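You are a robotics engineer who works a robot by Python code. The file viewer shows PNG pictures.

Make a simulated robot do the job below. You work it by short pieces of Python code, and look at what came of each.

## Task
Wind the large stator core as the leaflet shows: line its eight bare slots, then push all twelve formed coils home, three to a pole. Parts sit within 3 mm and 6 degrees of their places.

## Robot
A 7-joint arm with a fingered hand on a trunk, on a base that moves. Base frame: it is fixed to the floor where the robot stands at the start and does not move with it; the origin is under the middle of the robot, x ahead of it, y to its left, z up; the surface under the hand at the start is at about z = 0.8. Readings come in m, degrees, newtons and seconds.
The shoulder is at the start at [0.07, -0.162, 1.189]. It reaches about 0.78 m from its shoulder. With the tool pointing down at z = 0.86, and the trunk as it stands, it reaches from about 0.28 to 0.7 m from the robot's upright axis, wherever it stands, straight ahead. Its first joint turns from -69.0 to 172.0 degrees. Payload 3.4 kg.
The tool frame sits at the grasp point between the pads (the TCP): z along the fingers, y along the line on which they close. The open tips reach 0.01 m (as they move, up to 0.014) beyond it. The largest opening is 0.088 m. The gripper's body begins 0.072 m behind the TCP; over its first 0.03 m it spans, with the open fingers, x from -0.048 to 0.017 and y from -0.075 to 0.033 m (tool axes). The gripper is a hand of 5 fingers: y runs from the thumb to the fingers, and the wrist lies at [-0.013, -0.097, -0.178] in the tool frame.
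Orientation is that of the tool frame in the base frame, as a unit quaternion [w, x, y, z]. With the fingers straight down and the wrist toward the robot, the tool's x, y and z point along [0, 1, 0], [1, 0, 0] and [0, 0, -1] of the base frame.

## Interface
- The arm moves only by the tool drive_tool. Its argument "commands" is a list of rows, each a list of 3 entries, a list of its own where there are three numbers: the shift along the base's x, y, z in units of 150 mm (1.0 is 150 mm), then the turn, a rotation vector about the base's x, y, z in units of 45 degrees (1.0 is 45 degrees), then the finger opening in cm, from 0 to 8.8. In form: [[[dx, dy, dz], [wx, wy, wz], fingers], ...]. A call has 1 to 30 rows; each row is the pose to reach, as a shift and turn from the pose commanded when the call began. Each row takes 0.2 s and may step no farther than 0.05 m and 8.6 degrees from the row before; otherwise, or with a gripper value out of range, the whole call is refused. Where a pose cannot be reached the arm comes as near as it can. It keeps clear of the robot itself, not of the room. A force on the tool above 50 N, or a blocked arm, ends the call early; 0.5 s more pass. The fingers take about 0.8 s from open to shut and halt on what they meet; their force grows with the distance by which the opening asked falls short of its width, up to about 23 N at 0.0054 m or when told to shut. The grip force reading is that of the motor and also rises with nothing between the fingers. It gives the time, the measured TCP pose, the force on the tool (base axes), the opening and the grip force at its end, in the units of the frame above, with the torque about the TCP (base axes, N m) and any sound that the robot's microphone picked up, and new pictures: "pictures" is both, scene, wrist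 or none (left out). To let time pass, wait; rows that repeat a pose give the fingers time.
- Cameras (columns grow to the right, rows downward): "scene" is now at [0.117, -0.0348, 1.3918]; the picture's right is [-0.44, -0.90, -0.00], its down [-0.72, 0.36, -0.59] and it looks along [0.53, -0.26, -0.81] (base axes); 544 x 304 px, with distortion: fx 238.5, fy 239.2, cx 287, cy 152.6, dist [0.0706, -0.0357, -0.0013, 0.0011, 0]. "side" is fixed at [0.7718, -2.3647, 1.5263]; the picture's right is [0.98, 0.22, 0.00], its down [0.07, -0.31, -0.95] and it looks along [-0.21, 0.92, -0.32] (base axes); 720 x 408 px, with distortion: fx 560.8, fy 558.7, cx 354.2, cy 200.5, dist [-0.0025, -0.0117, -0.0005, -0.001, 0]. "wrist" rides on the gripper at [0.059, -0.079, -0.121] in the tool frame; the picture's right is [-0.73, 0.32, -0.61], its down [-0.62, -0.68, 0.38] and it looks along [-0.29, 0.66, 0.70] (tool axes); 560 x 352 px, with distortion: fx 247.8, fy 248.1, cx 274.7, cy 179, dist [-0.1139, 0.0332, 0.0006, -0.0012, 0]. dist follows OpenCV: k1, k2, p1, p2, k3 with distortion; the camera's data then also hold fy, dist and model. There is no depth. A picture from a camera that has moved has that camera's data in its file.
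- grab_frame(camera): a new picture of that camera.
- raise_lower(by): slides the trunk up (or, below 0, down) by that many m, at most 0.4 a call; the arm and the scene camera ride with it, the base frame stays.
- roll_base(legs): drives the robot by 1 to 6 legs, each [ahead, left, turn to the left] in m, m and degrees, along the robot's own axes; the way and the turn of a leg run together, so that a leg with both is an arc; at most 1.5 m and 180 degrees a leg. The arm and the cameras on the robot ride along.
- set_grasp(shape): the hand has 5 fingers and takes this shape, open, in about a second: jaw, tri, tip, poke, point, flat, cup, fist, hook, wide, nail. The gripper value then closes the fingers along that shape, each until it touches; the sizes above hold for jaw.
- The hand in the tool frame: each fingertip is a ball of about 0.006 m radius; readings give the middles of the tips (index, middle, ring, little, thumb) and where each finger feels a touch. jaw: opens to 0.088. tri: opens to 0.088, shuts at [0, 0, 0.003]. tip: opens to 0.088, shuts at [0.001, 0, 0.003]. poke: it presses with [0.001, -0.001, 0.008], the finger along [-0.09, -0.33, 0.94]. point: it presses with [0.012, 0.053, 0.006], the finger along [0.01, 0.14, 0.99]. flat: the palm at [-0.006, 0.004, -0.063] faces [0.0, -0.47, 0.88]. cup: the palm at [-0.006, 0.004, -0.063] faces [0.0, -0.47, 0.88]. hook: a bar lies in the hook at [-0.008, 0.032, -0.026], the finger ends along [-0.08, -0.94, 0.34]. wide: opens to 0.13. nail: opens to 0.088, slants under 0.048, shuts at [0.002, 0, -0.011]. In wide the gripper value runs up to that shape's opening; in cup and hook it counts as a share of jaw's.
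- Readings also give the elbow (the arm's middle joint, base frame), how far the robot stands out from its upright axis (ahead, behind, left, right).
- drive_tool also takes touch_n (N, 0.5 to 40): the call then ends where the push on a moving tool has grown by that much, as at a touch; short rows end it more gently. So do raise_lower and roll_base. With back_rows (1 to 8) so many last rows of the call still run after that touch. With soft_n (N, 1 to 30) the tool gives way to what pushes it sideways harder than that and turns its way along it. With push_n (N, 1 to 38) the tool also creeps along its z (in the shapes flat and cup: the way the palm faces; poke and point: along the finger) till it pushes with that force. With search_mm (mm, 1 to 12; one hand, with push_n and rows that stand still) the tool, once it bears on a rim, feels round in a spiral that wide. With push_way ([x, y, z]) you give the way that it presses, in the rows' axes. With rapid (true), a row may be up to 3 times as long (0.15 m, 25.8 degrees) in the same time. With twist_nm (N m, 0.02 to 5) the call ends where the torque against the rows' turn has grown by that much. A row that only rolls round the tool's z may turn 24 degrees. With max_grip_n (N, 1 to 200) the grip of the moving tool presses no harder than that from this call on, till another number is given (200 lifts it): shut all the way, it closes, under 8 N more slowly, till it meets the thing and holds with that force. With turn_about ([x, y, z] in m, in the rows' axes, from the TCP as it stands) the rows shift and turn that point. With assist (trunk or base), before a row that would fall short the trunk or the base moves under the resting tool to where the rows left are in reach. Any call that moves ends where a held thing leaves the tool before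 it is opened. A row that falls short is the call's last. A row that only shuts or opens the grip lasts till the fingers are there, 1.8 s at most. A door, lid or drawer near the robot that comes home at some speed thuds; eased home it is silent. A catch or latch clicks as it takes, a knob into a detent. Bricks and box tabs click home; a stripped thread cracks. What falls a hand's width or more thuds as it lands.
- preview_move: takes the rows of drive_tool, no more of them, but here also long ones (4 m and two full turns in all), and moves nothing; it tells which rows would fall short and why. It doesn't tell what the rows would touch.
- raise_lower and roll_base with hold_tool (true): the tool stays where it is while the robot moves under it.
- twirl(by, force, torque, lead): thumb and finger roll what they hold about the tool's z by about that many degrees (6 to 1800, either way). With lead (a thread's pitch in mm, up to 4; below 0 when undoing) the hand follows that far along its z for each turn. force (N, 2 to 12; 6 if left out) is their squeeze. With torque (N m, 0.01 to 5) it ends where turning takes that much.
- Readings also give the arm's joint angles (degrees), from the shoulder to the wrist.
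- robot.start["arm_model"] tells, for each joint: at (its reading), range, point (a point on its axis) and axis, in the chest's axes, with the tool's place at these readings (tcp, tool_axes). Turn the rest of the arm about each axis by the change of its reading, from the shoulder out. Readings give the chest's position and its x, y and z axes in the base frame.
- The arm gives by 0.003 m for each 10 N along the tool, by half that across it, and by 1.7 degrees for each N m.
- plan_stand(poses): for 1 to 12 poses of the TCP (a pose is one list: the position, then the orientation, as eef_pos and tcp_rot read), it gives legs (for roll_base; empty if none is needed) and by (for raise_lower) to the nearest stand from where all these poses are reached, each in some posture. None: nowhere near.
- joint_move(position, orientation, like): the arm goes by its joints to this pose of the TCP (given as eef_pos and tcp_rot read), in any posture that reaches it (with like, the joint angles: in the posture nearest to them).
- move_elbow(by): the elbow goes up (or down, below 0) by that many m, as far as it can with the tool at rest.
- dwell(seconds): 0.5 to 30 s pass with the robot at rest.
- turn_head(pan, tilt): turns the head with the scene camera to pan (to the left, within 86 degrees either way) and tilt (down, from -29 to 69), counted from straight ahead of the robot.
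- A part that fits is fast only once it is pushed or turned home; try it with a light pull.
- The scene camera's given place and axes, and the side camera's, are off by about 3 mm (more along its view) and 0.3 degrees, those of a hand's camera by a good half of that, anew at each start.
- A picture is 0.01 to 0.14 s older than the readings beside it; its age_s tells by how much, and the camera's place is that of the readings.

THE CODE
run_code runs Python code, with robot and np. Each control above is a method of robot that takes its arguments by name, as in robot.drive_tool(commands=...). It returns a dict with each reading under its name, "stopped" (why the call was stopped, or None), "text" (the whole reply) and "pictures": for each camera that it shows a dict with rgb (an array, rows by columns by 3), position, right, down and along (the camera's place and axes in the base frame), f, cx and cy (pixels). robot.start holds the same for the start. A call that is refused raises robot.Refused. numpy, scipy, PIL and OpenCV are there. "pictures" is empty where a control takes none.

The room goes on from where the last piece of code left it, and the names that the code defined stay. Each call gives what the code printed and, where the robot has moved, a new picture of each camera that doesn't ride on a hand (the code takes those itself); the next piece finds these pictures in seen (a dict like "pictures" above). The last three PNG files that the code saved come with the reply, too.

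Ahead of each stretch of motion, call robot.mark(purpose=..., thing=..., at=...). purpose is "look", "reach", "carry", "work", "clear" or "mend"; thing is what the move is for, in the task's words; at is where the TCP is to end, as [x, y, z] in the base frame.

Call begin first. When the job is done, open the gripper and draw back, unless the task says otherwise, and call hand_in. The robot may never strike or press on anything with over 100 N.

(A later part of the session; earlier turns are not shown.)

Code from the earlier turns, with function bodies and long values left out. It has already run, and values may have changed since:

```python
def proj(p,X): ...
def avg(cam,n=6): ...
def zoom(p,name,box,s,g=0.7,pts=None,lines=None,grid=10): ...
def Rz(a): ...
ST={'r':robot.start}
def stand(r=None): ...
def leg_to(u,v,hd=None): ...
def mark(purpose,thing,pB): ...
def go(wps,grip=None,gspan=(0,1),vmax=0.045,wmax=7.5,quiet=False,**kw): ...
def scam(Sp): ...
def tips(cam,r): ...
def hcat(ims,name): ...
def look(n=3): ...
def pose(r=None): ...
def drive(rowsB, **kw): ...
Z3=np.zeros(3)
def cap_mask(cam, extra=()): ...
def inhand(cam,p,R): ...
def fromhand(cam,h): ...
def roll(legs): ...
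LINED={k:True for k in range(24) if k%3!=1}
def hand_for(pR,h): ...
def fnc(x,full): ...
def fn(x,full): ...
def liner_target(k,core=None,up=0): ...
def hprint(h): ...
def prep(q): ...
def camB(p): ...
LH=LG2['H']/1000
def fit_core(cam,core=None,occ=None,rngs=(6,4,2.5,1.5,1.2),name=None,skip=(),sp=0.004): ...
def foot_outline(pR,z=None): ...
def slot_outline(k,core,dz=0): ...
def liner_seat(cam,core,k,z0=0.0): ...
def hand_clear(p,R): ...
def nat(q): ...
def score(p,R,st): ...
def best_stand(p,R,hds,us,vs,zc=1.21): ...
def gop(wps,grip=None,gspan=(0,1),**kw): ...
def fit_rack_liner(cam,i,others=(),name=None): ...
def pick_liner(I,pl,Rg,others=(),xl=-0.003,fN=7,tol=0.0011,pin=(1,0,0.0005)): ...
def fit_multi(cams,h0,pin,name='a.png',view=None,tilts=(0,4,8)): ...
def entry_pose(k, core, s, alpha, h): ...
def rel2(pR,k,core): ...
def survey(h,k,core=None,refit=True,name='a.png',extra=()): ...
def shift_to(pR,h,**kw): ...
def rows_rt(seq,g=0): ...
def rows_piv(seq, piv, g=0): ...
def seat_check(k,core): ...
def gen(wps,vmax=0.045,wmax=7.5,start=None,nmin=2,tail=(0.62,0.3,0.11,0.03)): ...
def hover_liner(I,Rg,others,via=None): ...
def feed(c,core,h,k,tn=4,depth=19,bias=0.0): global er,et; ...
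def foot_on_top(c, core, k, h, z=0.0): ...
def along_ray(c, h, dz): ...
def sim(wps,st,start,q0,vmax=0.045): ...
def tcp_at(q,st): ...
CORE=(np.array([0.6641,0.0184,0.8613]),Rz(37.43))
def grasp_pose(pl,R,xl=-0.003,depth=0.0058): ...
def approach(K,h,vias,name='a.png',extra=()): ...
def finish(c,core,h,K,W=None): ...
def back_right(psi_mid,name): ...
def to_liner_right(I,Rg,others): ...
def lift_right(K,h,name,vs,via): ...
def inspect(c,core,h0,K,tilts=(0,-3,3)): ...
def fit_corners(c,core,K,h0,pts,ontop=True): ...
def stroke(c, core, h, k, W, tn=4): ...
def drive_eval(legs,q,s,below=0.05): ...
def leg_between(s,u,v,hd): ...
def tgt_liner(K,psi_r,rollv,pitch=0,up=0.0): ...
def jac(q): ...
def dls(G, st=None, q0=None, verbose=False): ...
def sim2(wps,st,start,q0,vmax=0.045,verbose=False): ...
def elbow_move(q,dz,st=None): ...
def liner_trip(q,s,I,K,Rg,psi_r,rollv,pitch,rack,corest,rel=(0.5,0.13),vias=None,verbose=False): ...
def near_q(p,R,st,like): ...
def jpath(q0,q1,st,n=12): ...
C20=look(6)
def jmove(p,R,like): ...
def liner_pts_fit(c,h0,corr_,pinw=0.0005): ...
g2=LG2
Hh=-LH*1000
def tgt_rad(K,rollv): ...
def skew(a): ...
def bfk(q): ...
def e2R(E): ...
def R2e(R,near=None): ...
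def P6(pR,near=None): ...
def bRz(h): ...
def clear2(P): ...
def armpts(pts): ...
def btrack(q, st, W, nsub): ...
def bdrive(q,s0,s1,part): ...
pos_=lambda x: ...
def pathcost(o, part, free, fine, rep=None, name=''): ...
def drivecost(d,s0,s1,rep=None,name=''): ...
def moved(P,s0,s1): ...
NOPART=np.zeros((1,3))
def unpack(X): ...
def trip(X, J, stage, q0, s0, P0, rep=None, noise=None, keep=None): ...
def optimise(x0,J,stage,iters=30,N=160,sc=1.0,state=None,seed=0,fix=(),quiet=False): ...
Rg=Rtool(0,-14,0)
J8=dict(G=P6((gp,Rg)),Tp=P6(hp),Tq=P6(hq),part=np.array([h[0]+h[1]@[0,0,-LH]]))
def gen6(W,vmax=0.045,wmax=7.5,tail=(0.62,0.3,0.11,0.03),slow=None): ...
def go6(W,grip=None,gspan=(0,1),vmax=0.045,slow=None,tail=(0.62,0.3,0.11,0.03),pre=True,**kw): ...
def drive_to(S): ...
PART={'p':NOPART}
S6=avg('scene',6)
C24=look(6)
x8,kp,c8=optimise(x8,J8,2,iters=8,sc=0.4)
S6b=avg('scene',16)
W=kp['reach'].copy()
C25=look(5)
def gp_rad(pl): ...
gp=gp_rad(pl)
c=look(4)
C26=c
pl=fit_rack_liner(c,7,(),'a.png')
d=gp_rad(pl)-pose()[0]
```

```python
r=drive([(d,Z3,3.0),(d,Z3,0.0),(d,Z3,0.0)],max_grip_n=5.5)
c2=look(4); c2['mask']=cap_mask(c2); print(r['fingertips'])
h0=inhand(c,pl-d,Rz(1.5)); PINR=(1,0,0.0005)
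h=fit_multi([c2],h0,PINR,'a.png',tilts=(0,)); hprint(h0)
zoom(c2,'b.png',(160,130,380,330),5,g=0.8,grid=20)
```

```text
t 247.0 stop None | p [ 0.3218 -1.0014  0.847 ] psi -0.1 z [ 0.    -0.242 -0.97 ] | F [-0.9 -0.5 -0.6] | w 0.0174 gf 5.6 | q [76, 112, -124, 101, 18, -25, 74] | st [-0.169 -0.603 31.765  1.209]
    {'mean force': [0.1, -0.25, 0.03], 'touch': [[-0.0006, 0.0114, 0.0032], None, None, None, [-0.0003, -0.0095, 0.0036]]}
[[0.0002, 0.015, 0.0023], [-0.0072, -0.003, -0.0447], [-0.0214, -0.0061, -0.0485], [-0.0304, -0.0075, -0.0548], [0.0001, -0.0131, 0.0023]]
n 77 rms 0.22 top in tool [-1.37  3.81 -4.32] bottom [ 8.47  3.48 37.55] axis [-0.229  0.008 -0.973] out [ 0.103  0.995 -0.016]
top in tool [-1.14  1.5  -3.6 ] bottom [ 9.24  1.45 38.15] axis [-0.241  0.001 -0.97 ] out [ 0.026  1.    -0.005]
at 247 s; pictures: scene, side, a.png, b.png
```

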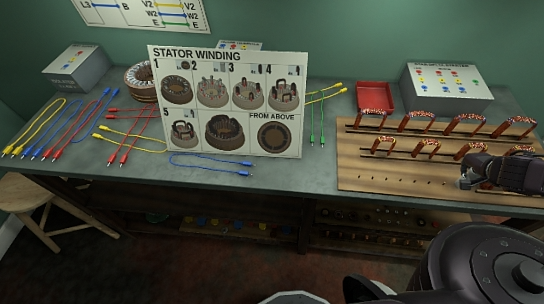

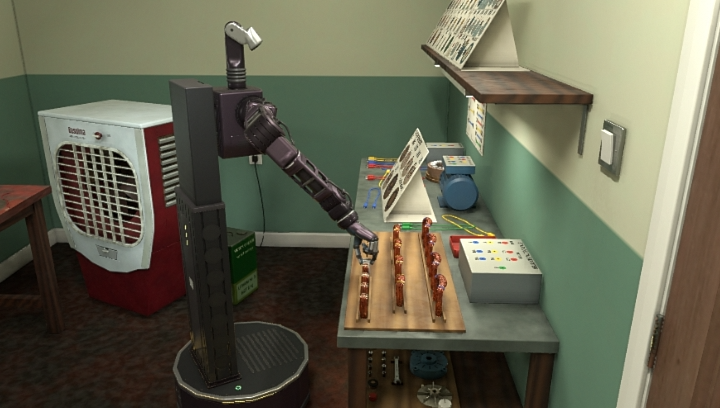

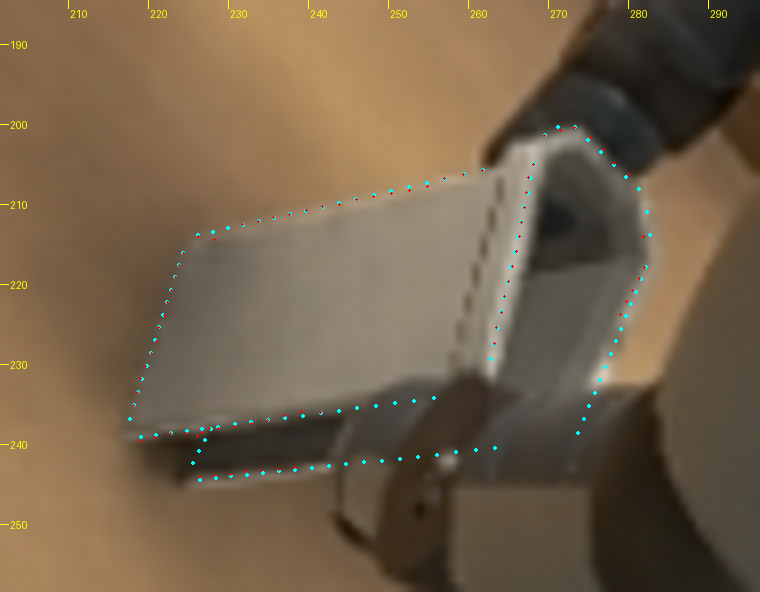

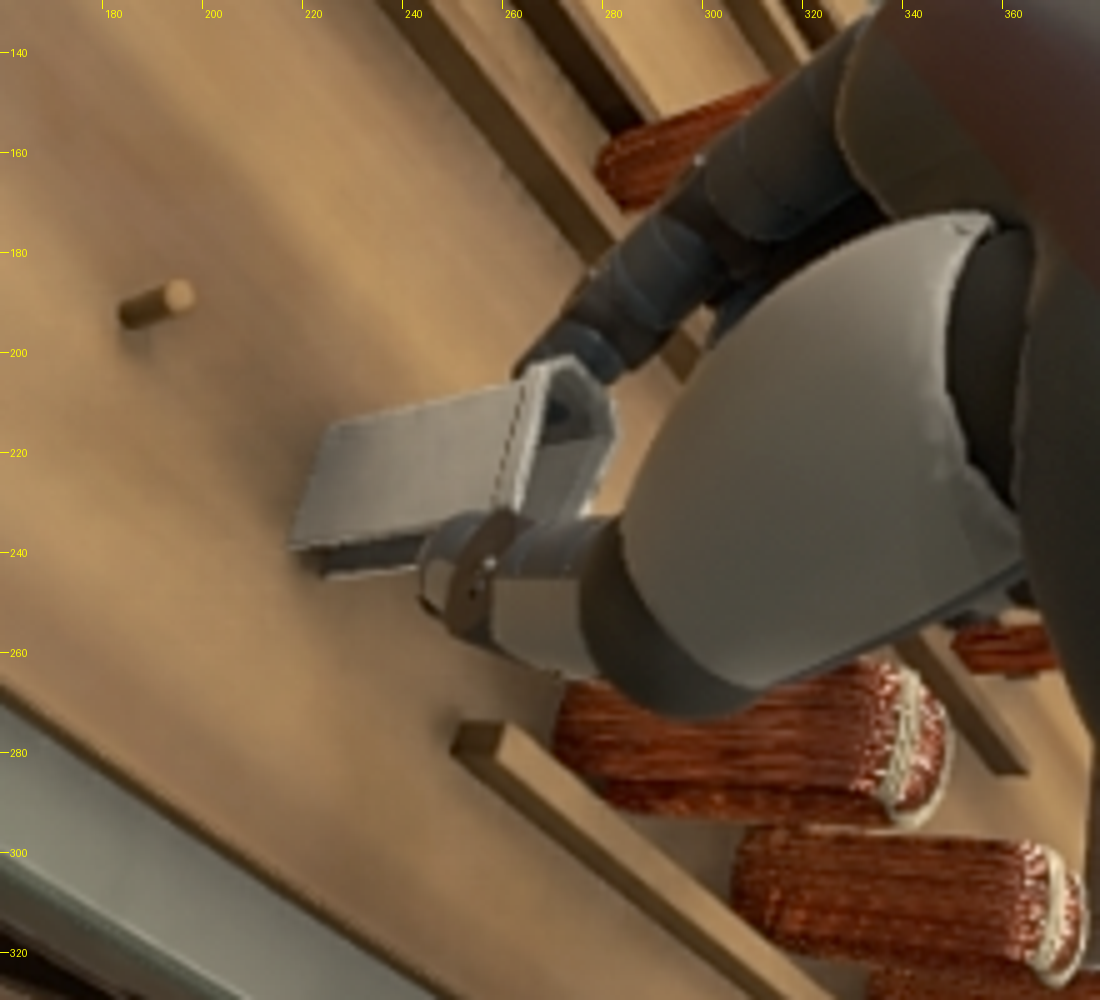

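```python
K=22
def set_liner_job(J,h,K,core=None):
    core=core or CORE
    J['Tp']=P6(hand_for(entry_pose(K,core,0.006,10,0.012),h)); J['Tq']=P6(hand_for(entry_pose(K,core,0,0,-0.019),h)); J['part']=np.array([h[0]+h[1]@[0,0,-LH]]); PART['p']=J['part']
set_liner_job(J8,h,K)
x8,kp,c8=optimise(x8,J8,3,iters=8,sc=0.3)
mark('carry','slot liner 8',J8['Tp'][:3])
r=go6(kp['lift'],vmax=0.04,slow=[(0,0.7,0.015)])
ca=look(5); ca['mask']=cap_mask(ca); C27=ca; print(r['fingertips'])
h=fit_multi([ca],h,PINR,'a.png',tilts=(0,))
zoom(ca,'b.png',(0,0,560,352),2.2,g=0.8,grid=50)
```

```text
cost 32.6
lift      rows 5 m 12 fine 0 rate 15 ac 0.139 hc 0.071/0.085 err 0.0011 q [52, 124, -76, 132, 67, -51, 61]
drive     to [-0.035  0.182 33.62   1.209] clr 0.040 umax -0.035 tin 0.127
approach  rows 10 m 13 fine 28 rate 13 ac 0.079 hc 0.042/0.016 err 0.0019 q [57, 59, -66, 53, 51, -46, 26]
{'V1': [0.582, -0.009, 0.957, 37.733, -23.608, 6.487], 'C1': [0.431, -0.216, 0.99, 16.545, -19.134, 31.267], 'S1': [-0.158, -0.581, 31.265], 'C2': [0.44, -0.266, 0.998, -6.171, -3.92, 11.941], 'S2': [-0.035, 0.182, 33.62], 'V2': [0.541, -0.011, 0.993, 4.785, -3.181, 2.498]}
model {'n': 10, 'm': 12, 'step': 10, 'ac': np.float64(0.137), 'hc': np.float64(0.059), 'err': np.float64(0.0), 'q': [53, 124, -76, 132, 67, -51, 61]}
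preview: every row is in reach
t 249.3 stop None | p [ 0.272  -0.8709  0.9989] psi -6.8 z [-0.214 -0.046 -0.976] | F [-0.2 -0.1  0.2] | w 0.0175 gf 5.2 | q [52, 125, -75, 132, 68, -52, 60] | st [-0.169 -0.603 31.761  1.207]
    {'touch': [[-0.0003, 0.0105, 0.0027], None, None, None, [0.0004, -0.01, 0.003]]}
[[0.0002, 0.015, 0.0023], [-0.0065, -0.0023, -0.0488], [-0.0211, -0.0046, -0.0544], [-0.0307, -0.0054, -0.0589], [-0.0009, -0.0145, 0.0018]]
n 85 rms 0.21 top in tool [-1.77  4.37 -3.78] bottom [ 8.09  3.46 38.08] axis [-0.229  0.021 -0.973] out [ 0.096  0.995 -0.001]
at 249 s; pictures: scene, side, a.png, b.png
```

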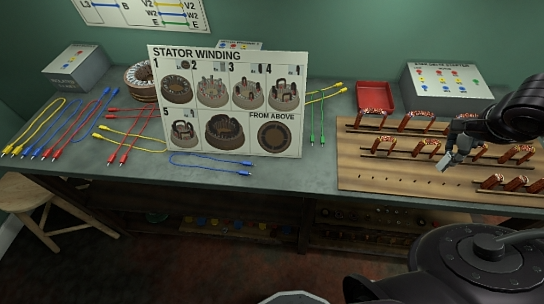

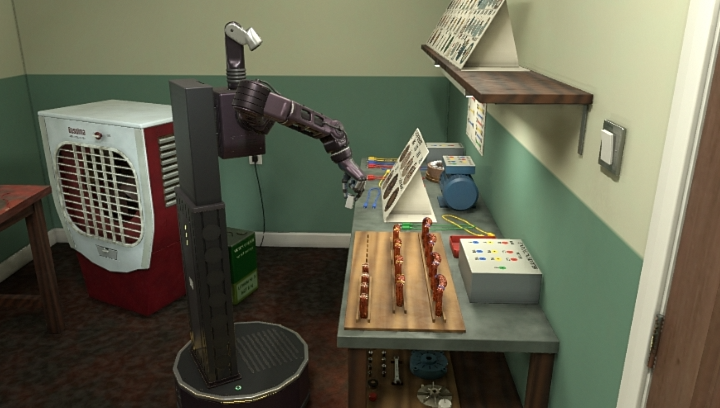

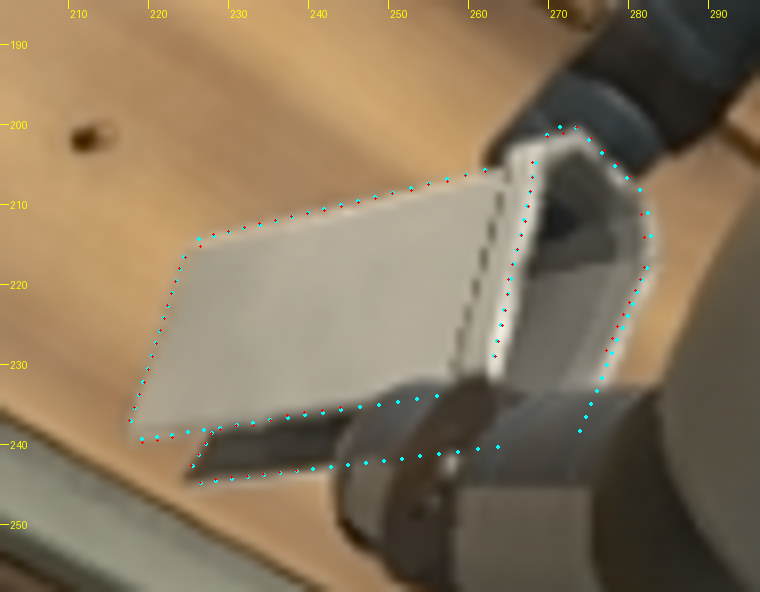

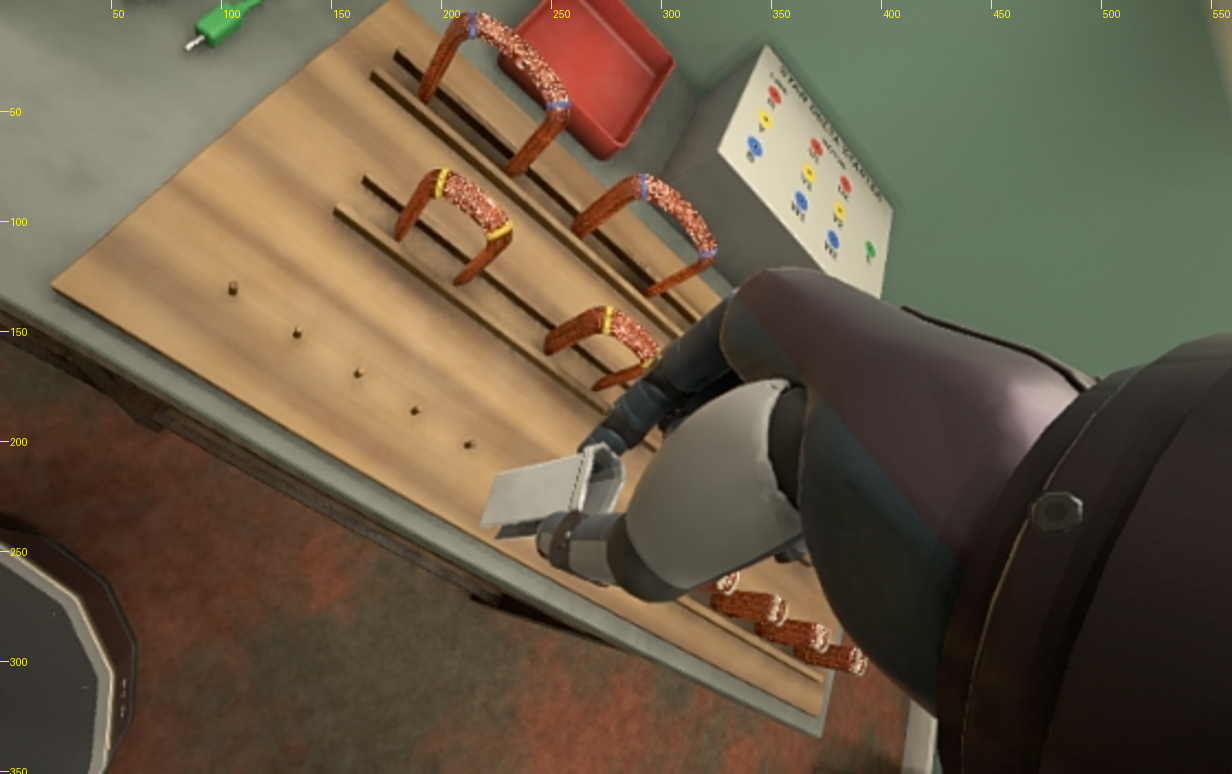

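```python
p_,R_=fromhand(ca,h); print('back wall middle',proj(ca,p_+R_@np.array([0.0069,0,-0.0065])).round(1),'index',proj(ca,tips(ca,ca['r'])[0]-ca['tcp'][1][:,1]*0.005).round(1))
set_liner_job(J8,h,K)
r=drive_to(unpack(x8)['S2']+[0,0.005,0])
cb=look(5); cb['mask']=cap_mask(cb); h=fit_multi([cb],h,PINR,'a.png',tilts=(0,))
set_liner_job(J8,h,K)
x8,kp,c8=optimise(x8,J8,5,iters=8,sc=0.3)
```

```text
back wall middle [[269. 209.]] index [[268.8 210.3]]
drive clr 0.044 umax -0.035 tin 0.126
t 253.7 stop None | p [ 0.4055 -0.0664  0.9977] psi -4.5 z [-0.213 -0.055 -0.975] | F [-0.2 -0.3 -0.7] | w 0.0175 gf 5.2 | q [52, 125, -75, 132, 68, -52, 60] | st [-0.046  0.184 34.02   1.208]
    {'touch': [[0.0002, 0.0108, 0.0038], None, None, None, [0.0002, -0.0097, 0.0034]]}
landed off [-0.011 -0.003  0.4  ]
n 76 rms 0.22 top in tool [-1.76  4.12 -3.91] bottom [ 8.42  3.3  37.88] axis [-0.237  0.019 -0.971] out [ 0.102  0.995 -0.005]
cost 13.2
approach  rows 10 m 15 fine 23 rate 13 ac 0.079 hc 0.040/0.017 err 0.0021 q [60, 58, -69, 48, 53, -43, 24]
{'V1': [0.582, -0.009, 0.957, 37.733, -23.608, 6.487], 'C1': [0.431, -0.216, 0.99, 16.545, -19.134, 31.267], 'S1': [-0.158, -0.581, 31.265], 'C2': [0.44, -0.266, 0.998, -6.171, -3.92, 11.941], 'S2': [-0.035, 0.182, 33.62], 'V2': [0.589, -0.009, 0.963, 7.996, -7.233, -2.19]}
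at 254 s; pictures: scene, side, a.png
```

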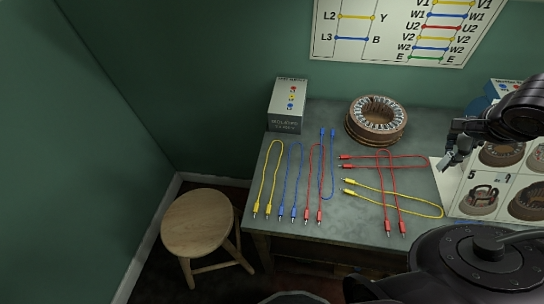

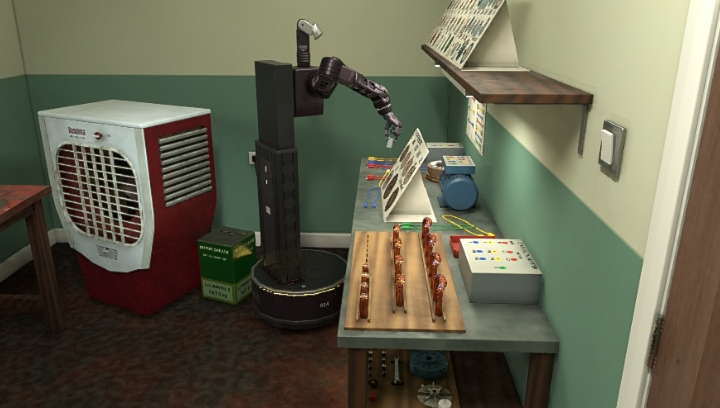

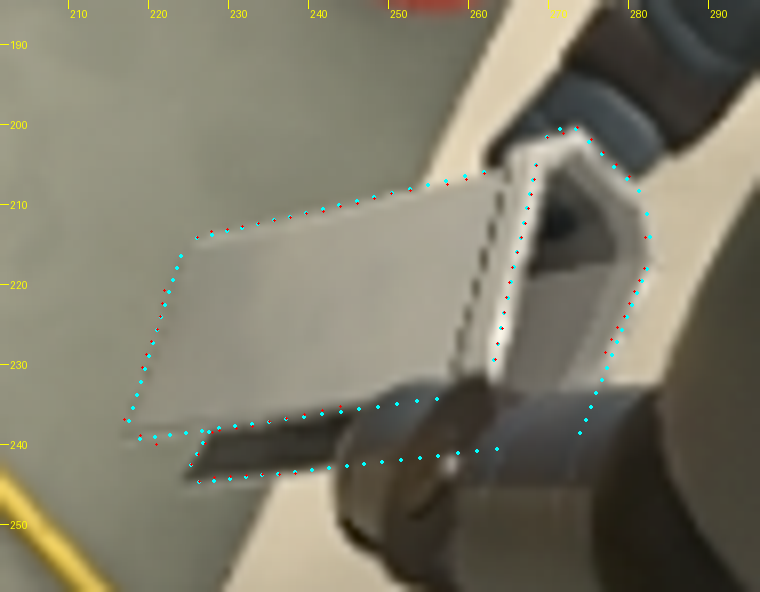

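```python
r=go6(kp['approach'][:-1])
c,core,h=survey(h,K,name='a.png',extra=(ca,cb))
zoom(c,'b.png',(0,0,560,352),2.2,g=0.8,grid=50)
```

```text
model {'n': 12, 'm': 15, 'step': 11, 'ac': np.float64(0.074), 'hc': np.float64(0.029), 'err': np.float64(0.0), 'q': [56, 66, -67, 64, 40, -40, 42]}
preview: every row is in reach
t 256.7 stop None | p [0.7238 0.0391 0.9113] psi 9.0 z [ 0.218 -0.19  -0.957] | F [ 0.  -0.3  0.3] | w 0.0186 gf 5.9 | q [54, 66, -65, 66, 38, -42, 44] | st [-0.044  0.185 34.028  1.21 ]
    {'touch': [[-0.0007, 0.0117, 0.0032], None, None, None, [-0.0016, -0.0105, 0.0025]]}
core n 234 rms 0.16 [0.6649 0.0175 0.8605] yaw 37.48 [ 0.0002 -0.0001]
n 205 rms 0.25 top in tool [-1.74  3.92 -4.28] bottom [ 8.13  3.35 37.59] axis [-0.23   0.013 -0.973] out [ 0.093  0.996 -0.008]
front foot (out,aside,up) mm [ 6.5   4.23 11.22] rot [ -0.53 -10.2   -0.65]
at 257 s; pictures: scene, side, a.png, b.png
```

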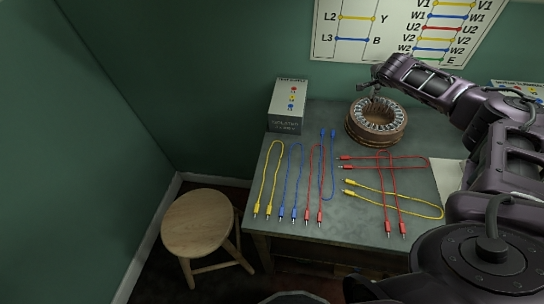

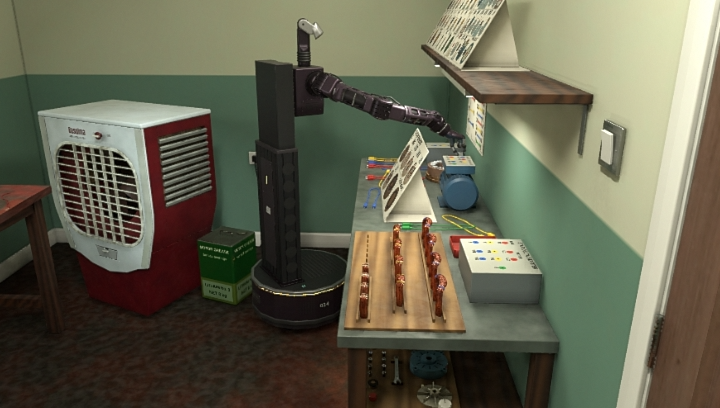

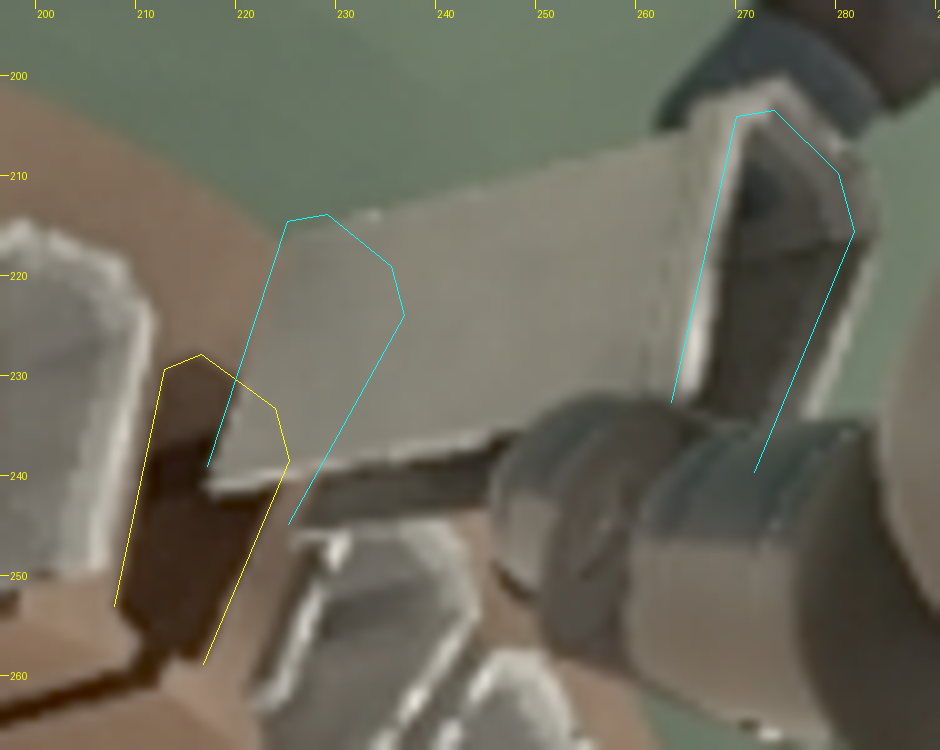

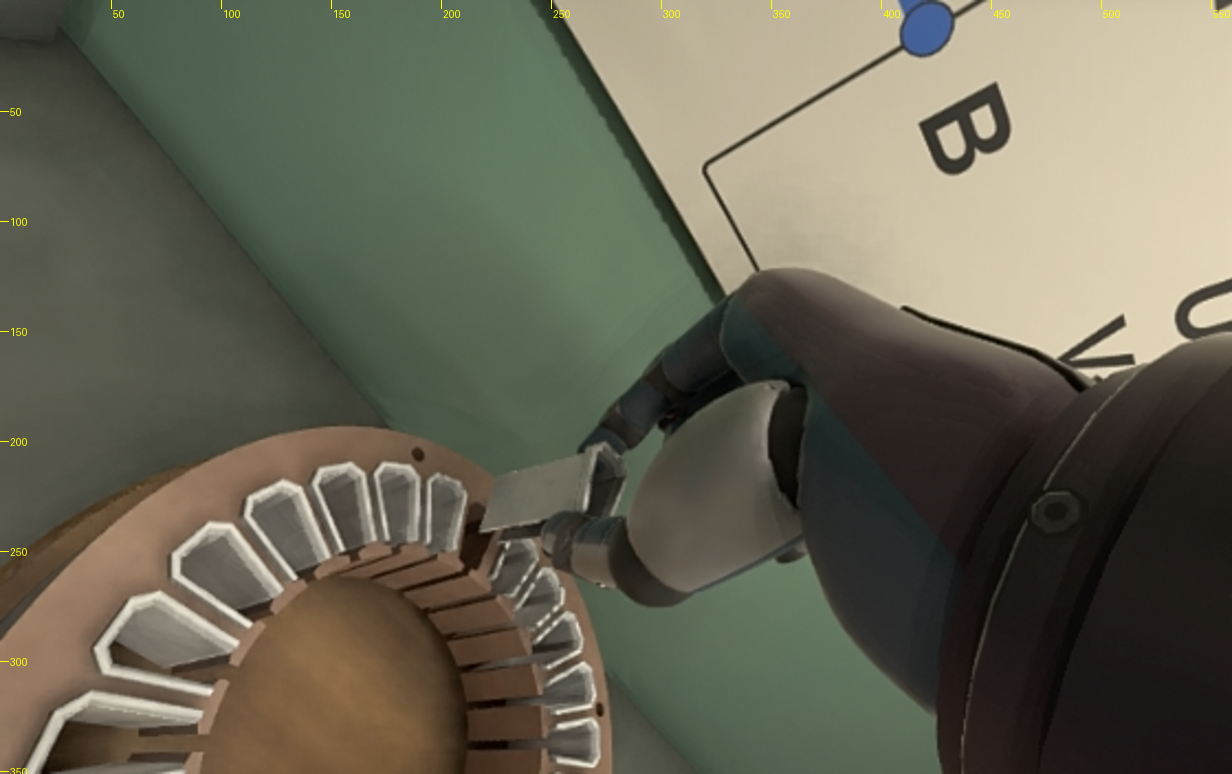

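```python
print(c['r']['fingertips'])
cor=[((g2['wfx'],g2['wfy'],Hh),(217,241.3)),((g2['wcx'],g2['wcy'],Hh),(223.3,216.3)),((-13.8,4.83,0),(265.7,232.3)),((5.1,7.28,0),(270.3,203.3))]
h1=liner_pts_fit(c,h,cor); hprint(h1)
hn=fit_multi([c],h1,PINR,'a.png',tilts=(0,)); rel2(fromhand(c,hn),K,core)
h4=fit_multi([c],hn,None,None,tilts=(0,)); rel2(fromhand(c,h4),K,core)
zoom(c,'b.png',(205,192,290,262),12,g=0.7,grid=5)
```

```text
[[0.0002, 0.015, 0.0023], [-0.0065, -0.0023, -0.0488], [-0.0211, -0.0046, -0.0544], [-0.0307, -0.0054, -0.0589], [-0.0012, -0.0131, 0.0014]]
[-0.0004  0.     -0.0008  2.5998  1.675  -2.5435] [-0.4  0.3  0.4 -0.2 -0.   0.2 -0.1 -0.4]
top in tool [-2.15  3.94 -5.1 ] bottom [ 8.87  1.01 36.38] axis [-0.256  0.068 -0.964] out [0.137 0.99  0.033]
n 82 rms 0.22 top in tool [-1.95  3.96 -5.16] bottom [ 8.12  1.67 36.6 ] axis [-0.234  0.053 -0.971] out [0.129 0.991 0.023]
front foot (out,aside,up) mm [ 4.62  4.25 12.38] rot [-0.15 -7.94  0.99]
n 82 rms 0.22 top in tool [-2.14  4.24 -4.7 ] bottom [ 8.02  2.02 37.04] axis [-0.236  0.052 -0.97 ] out [0.135 0.991 0.02 ]
front foot (out,aside,up) mm [ 5.02  3.92 12.02] rot [-0.06 -8.05  1.37]
at 257 s; pictures: a.png, b.png
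```

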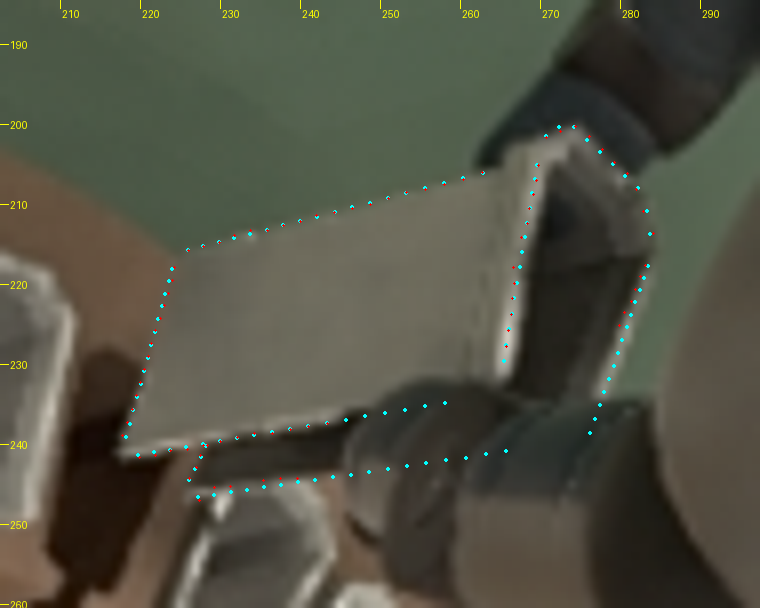

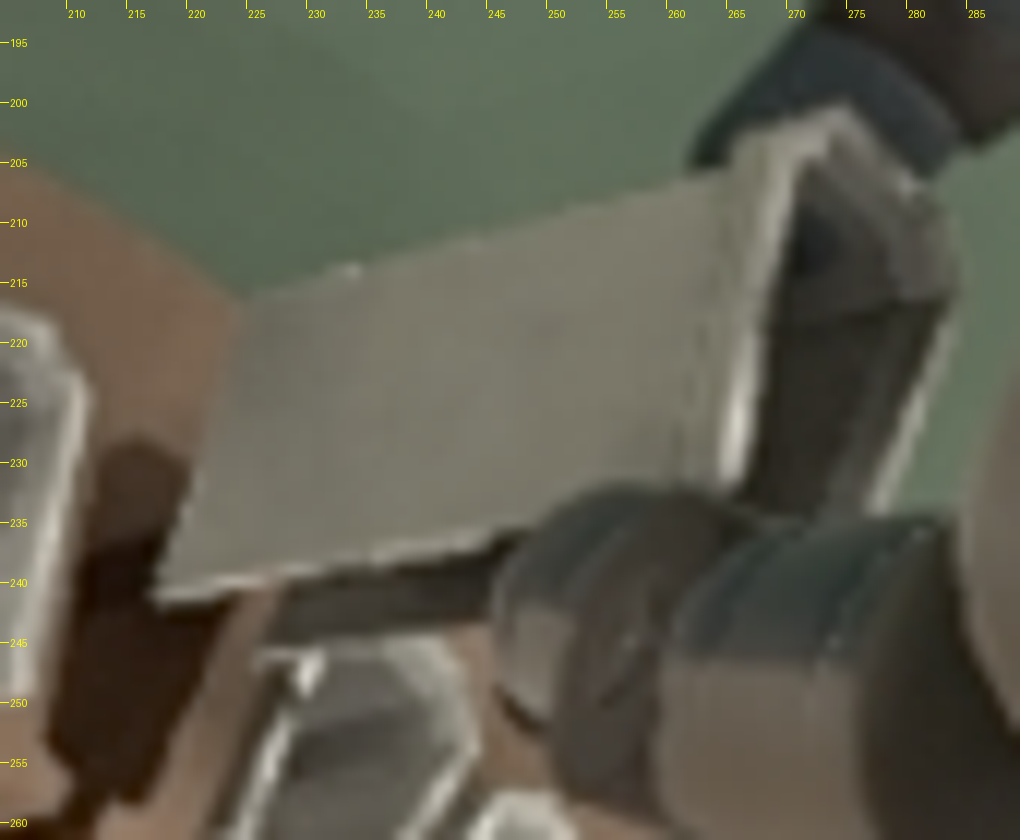

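```python
h=hn
mark('work','slot liner 8 into its slot',J8['Tq'][:3])
shift_to(entry_pose(K,core,0.0062,10,0.0025),h)
c,core,hn=survey(h,K,core,refit=True,name='a.png')
hn=fit_multi([c],hn,PINR,'b.png',tilts=(0,))
```

```text
t 258.0 stop None | p [0.725  0.0335 0.905 ] psi 8.2 z [ 0.25  -0.182 -0.951] | F [-0.4 -0.  -0.3] | w 0.017 gf 5.3 | q [52, 66, -65, 66, 34, -39, 48] | st [-0.044  0.185 34.028  1.21 ]
    {'touch': [[-0.0003, 0.011, 0.0033], None, None, None, [0.0003, -0.0104, 0.0023]]}
core n 222 rms 0.17 [0.6652 0.0171 0.8623] yaw 37.44 [-0.0006  0.0021]
n 78 rms 0.19 top in tool [-1.52  3.46 -5.13] bottom [ 8.57  2.25 36.67] axis [-0.234  0.028 -0.972] out [0.094 0.996 0.006]
front foot (out,aside,up) mm [ 6.27 -0.09  3.93] rot [  0.01 -11.51  -1.44]
n 78 rms 0.19 top in tool [-1.49  3.4  -5.19] bottom [ 8.58  2.22 36.61] axis [-0.234  0.028 -0.972] out [0.092 0.996 0.006]
at 258 s; pictures: scene, side, a.png, b.png
```

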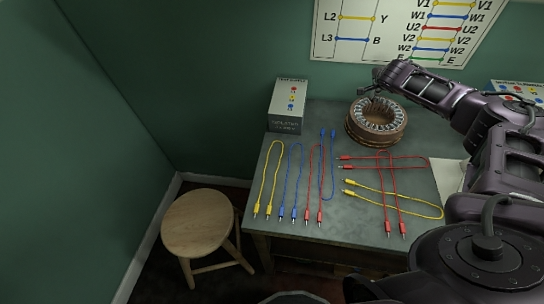

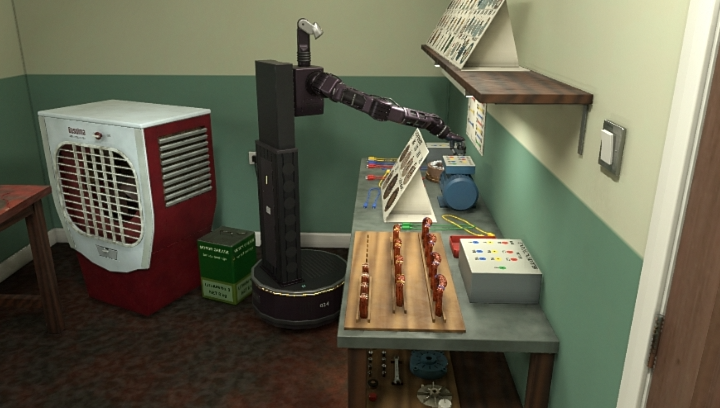

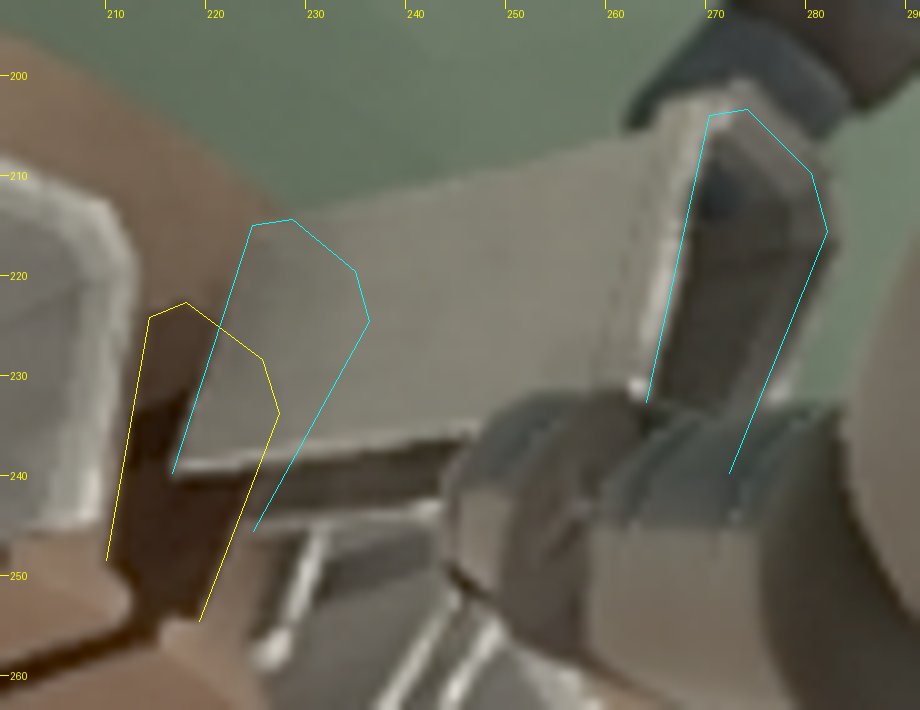

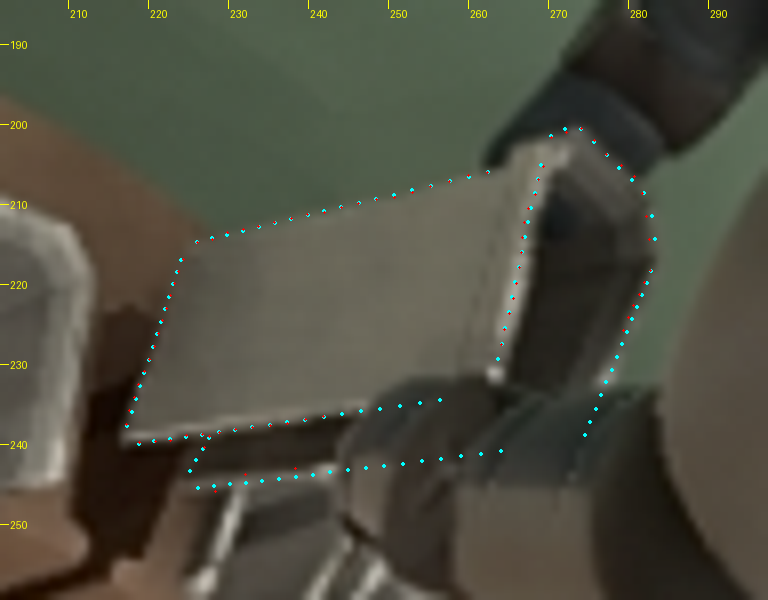

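```python
cor=[((g2['wfx'],g2['wfy'],Hh),(216.5,239.3)),((g2['wfx'],-g2['wfy'],Hh),(224,244.6)),((g2['wcx'],g2['wcy'],Hh),(223.8,214.5)),((-13.6,4.83,0),(263.3,231.3)),((5.1,7.28,0),(269.3,203.0))]
h1=liner_pts_fit(c,hn,cor); hprint(h1); rel2(fromhand(c,h1),K,core)
h4=fit_multi([c],h1,PINR,'a.png',tilts=(0,)); rel2(fromhand(c,h4),K,core)
h5=fit_multi([c],h1,None,None,tilts=(0,)); rel2(fromhand(c,h5),K,core)
```

```text
[ 0.0001  0.0003  0.0004 -0.1415  0.8932 -0.749 ] [-0.7 -0.3  0.4  0.7  0.3 -0.4 -0.   0.4 -0.  -0.6]
top in tool [-1.4   3.68 -4.82] bottom [ 9.3   2.46 36.82] axis [-0.249  0.028 -0.968] out [0.105 0.994 0.002]
front foot (out,aside,up) mm [6.63 0.39 3.66] rot [  0.78 -11.6   -0.64]
n 78 rms 0.19 top in tool [-1.51  3.44 -5.15] bottom [ 8.57  2.24 36.65] axis [-0.234  0.028 -0.972] out [0.093 0.996 0.006]
front foot (out,aside,up) mm [ 6.27 -0.08  3.94] rot [ -0.   -11.54  -1.46]
n 77 rms 0.18 top in tool [-1.81  3.9  -4.5 ] bottom [ 8.42  2.64 37.27] axis [-0.238  0.029 -0.971] out [0.1   0.995 0.006]
front foot (out,aside,up) mm [ 6.74 -0.51  3.49] rot [  0.16 -11.46  -1.05]
at 258 s; pictures: a.png
```

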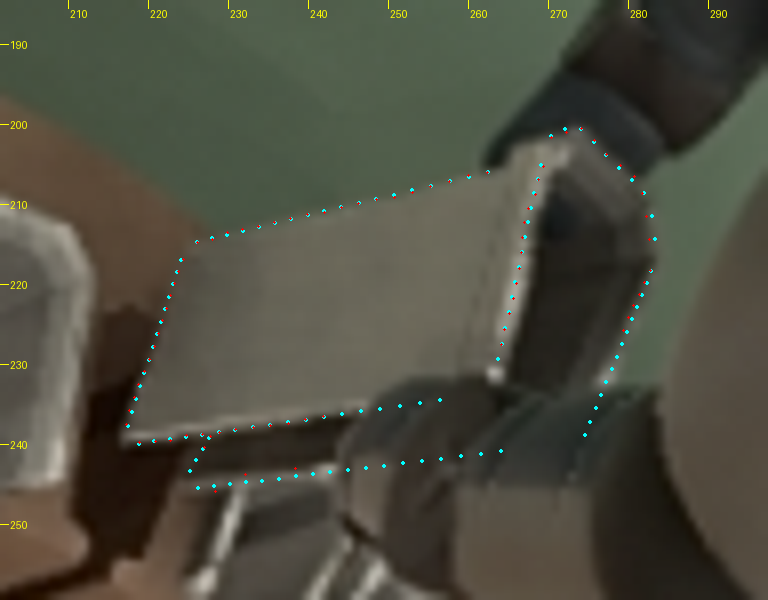

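```python
h=h4
FEED3=[(6.2,0,1.5,-11),(5.6,0,-0.6,-10.5),(4.6,0,-1.7,-10),(3.2,0,-1.9,-10),(1.6,0,-1.9,-10),(0.0,0,-1.9,-9.5),(-0.8,0,-1.9,-8),(-0.9,0,-2.1,-6),(-0.7,0,-2.6,-3.8),(-0.4,0,-3.9,-2),(-0.1,0,-6.5,-1),(0,0,-11,-0.5),(0,0,-15.5,-0.5),(0,0,-18.5,-0.5)]
r=stroke(c,core,h,K,FEED3)
c,core,_=survey(h,K,core,refit=False,name='a.png')
```

```text
t 261.2 stop None | p [0.7255 0.0342 0.8795] psi 9.7 z [ 0.075 -0.223 -0.972] | F [-0.7  0.2  0.2] | w 0.0164 gf 5.3 | q [57, 59, -66, 51, 51, -43, 26] | st [-0.044  0.186 34.028  1.21 ]
    {'touch': [[-0.0001, 0.0109, 0.0031], None, None, None, [-0.0009, -0.0098, 0.0016]]}
core n 197 rms 0.19 [0.6647 0.0175 0.862 ] yaw 37.55 [ 0.0007 -0.0008]
front foot (out,aside,up) mm [ -0.    -0.08 -20.08] rot [-0.   -0.57 -0.21]
at 261 s; pictures: scene, side, a.png
```

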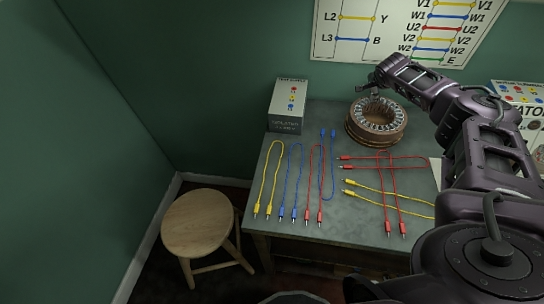

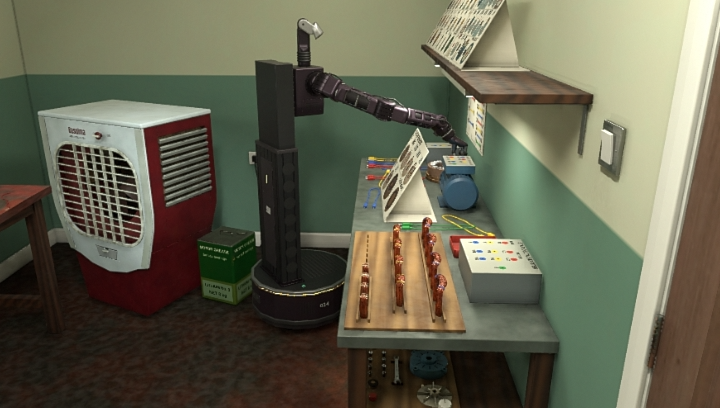

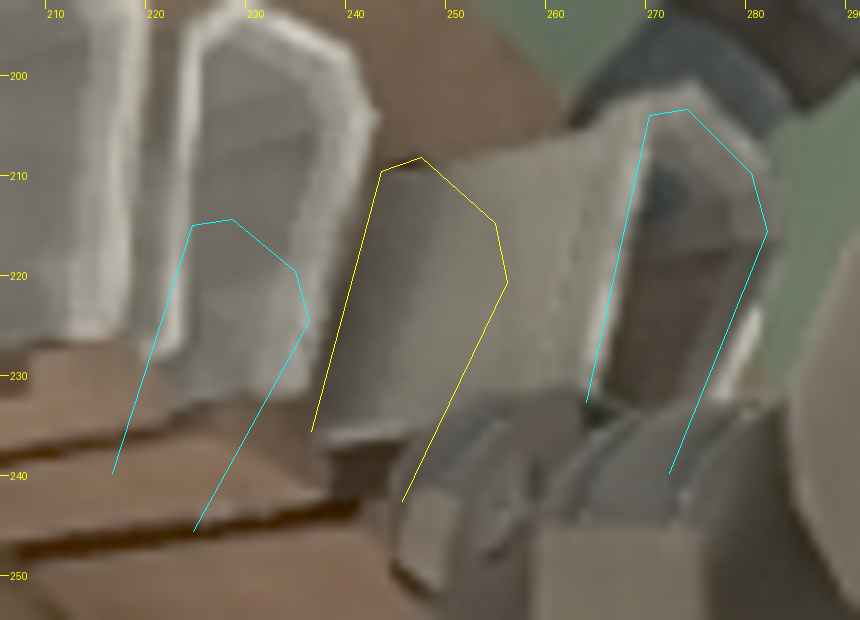

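```python
drive([(Z3,Z3,3.0)]); x=seat_check(K,core)
C28=look(5); zoom(C28,'b.png',(0,0,560,352),2.2,g=0.8,grid=50)
```

```text
t 262.6 stop None | p [0.7255 0.0339 0.8796] psi 9.7 z [ 0.075 -0.223 -0.972] | F [-0.6  0.1 -0.2] | w 0.0309 gf 0.0 | q [57, 59, -66, 51, 51, -43, 26] | st [-0.044  0.186 34.02   1.21 ]
    {'mean force': [0.12, 0.04, 0.32]}
core n 205 rms 0.18 [0.6647 0.0175 0.862 ] yaw 37.53 [ 0.0016 -0.0006]
slot 22 offset mm [-0.01  0.   -0.29] n 31 rms 0.12
at 263 s; pictures: scene, side, a.png, b.png
```

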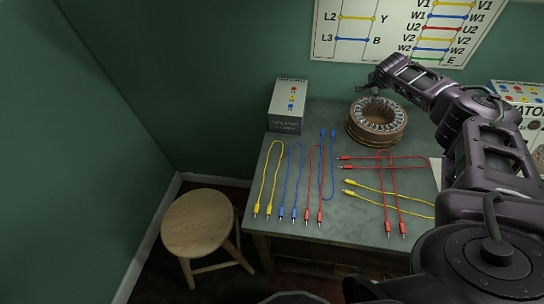

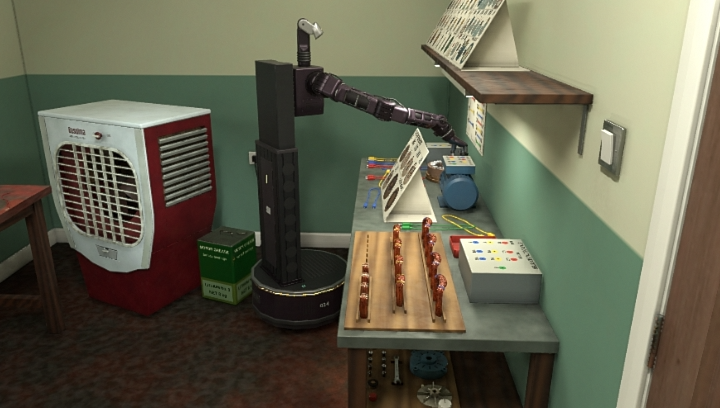

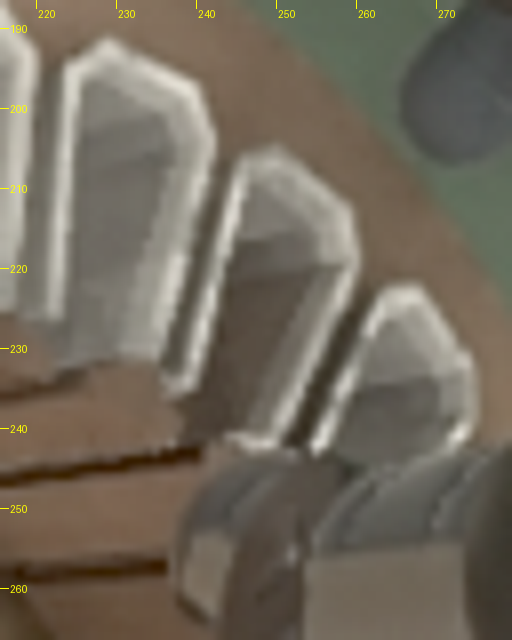

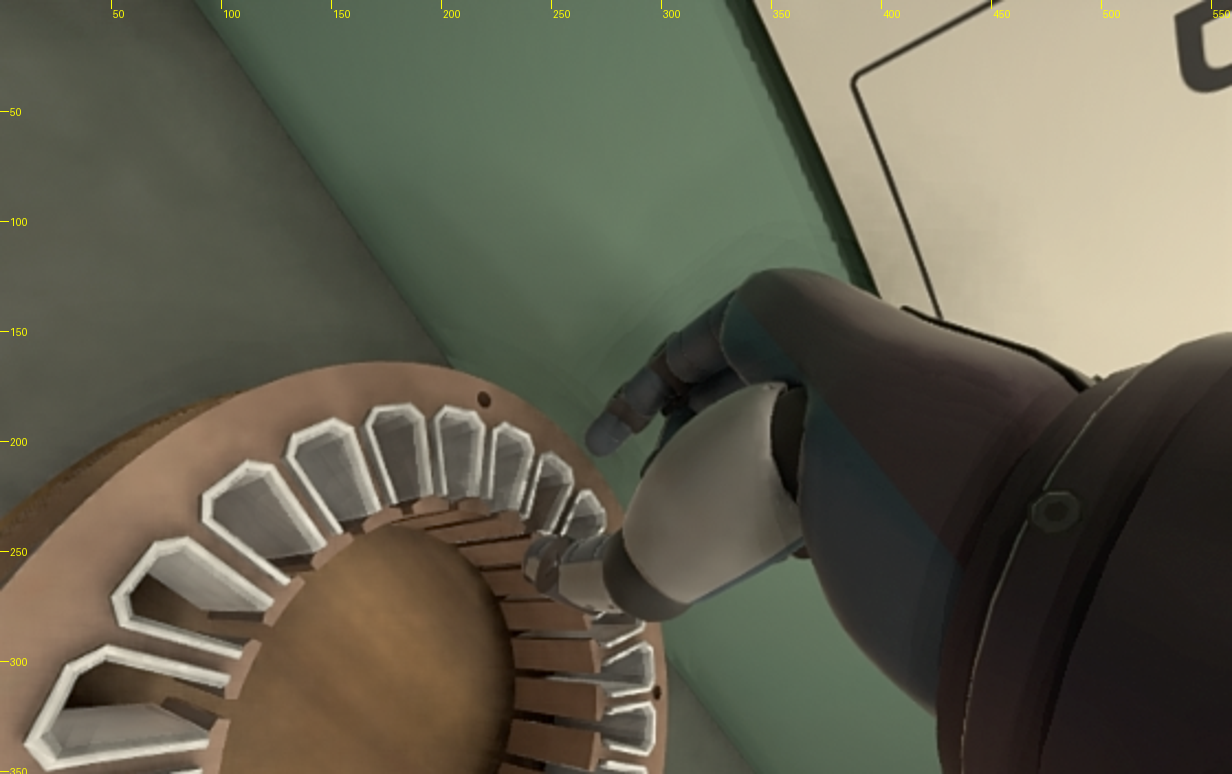

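```python
print(len(LINED))
hcat([zoom(C25,None,(170,10,330,135),5,g=0.8,grid=10),zoom(C26,None,(265,255,400,352),5,g=0.8,grid=10)],'a.png')
hcat([zoom(C20,None,(170,280,310,352),5,g=0.8,grid=10),zoom(C20,None,(75,290,140,352),8,g=0.8,grid=10)],'b.png')
hcat([zoom(C27,None,(170,0,335,180),5,g=0.8,grid=10),zoom(C24,None,(295,35,440,135),4,g=0.8,grid=10)],'c.png')
```

```text
24
at 263 s; pictures: a.png, b.png, c.png
```

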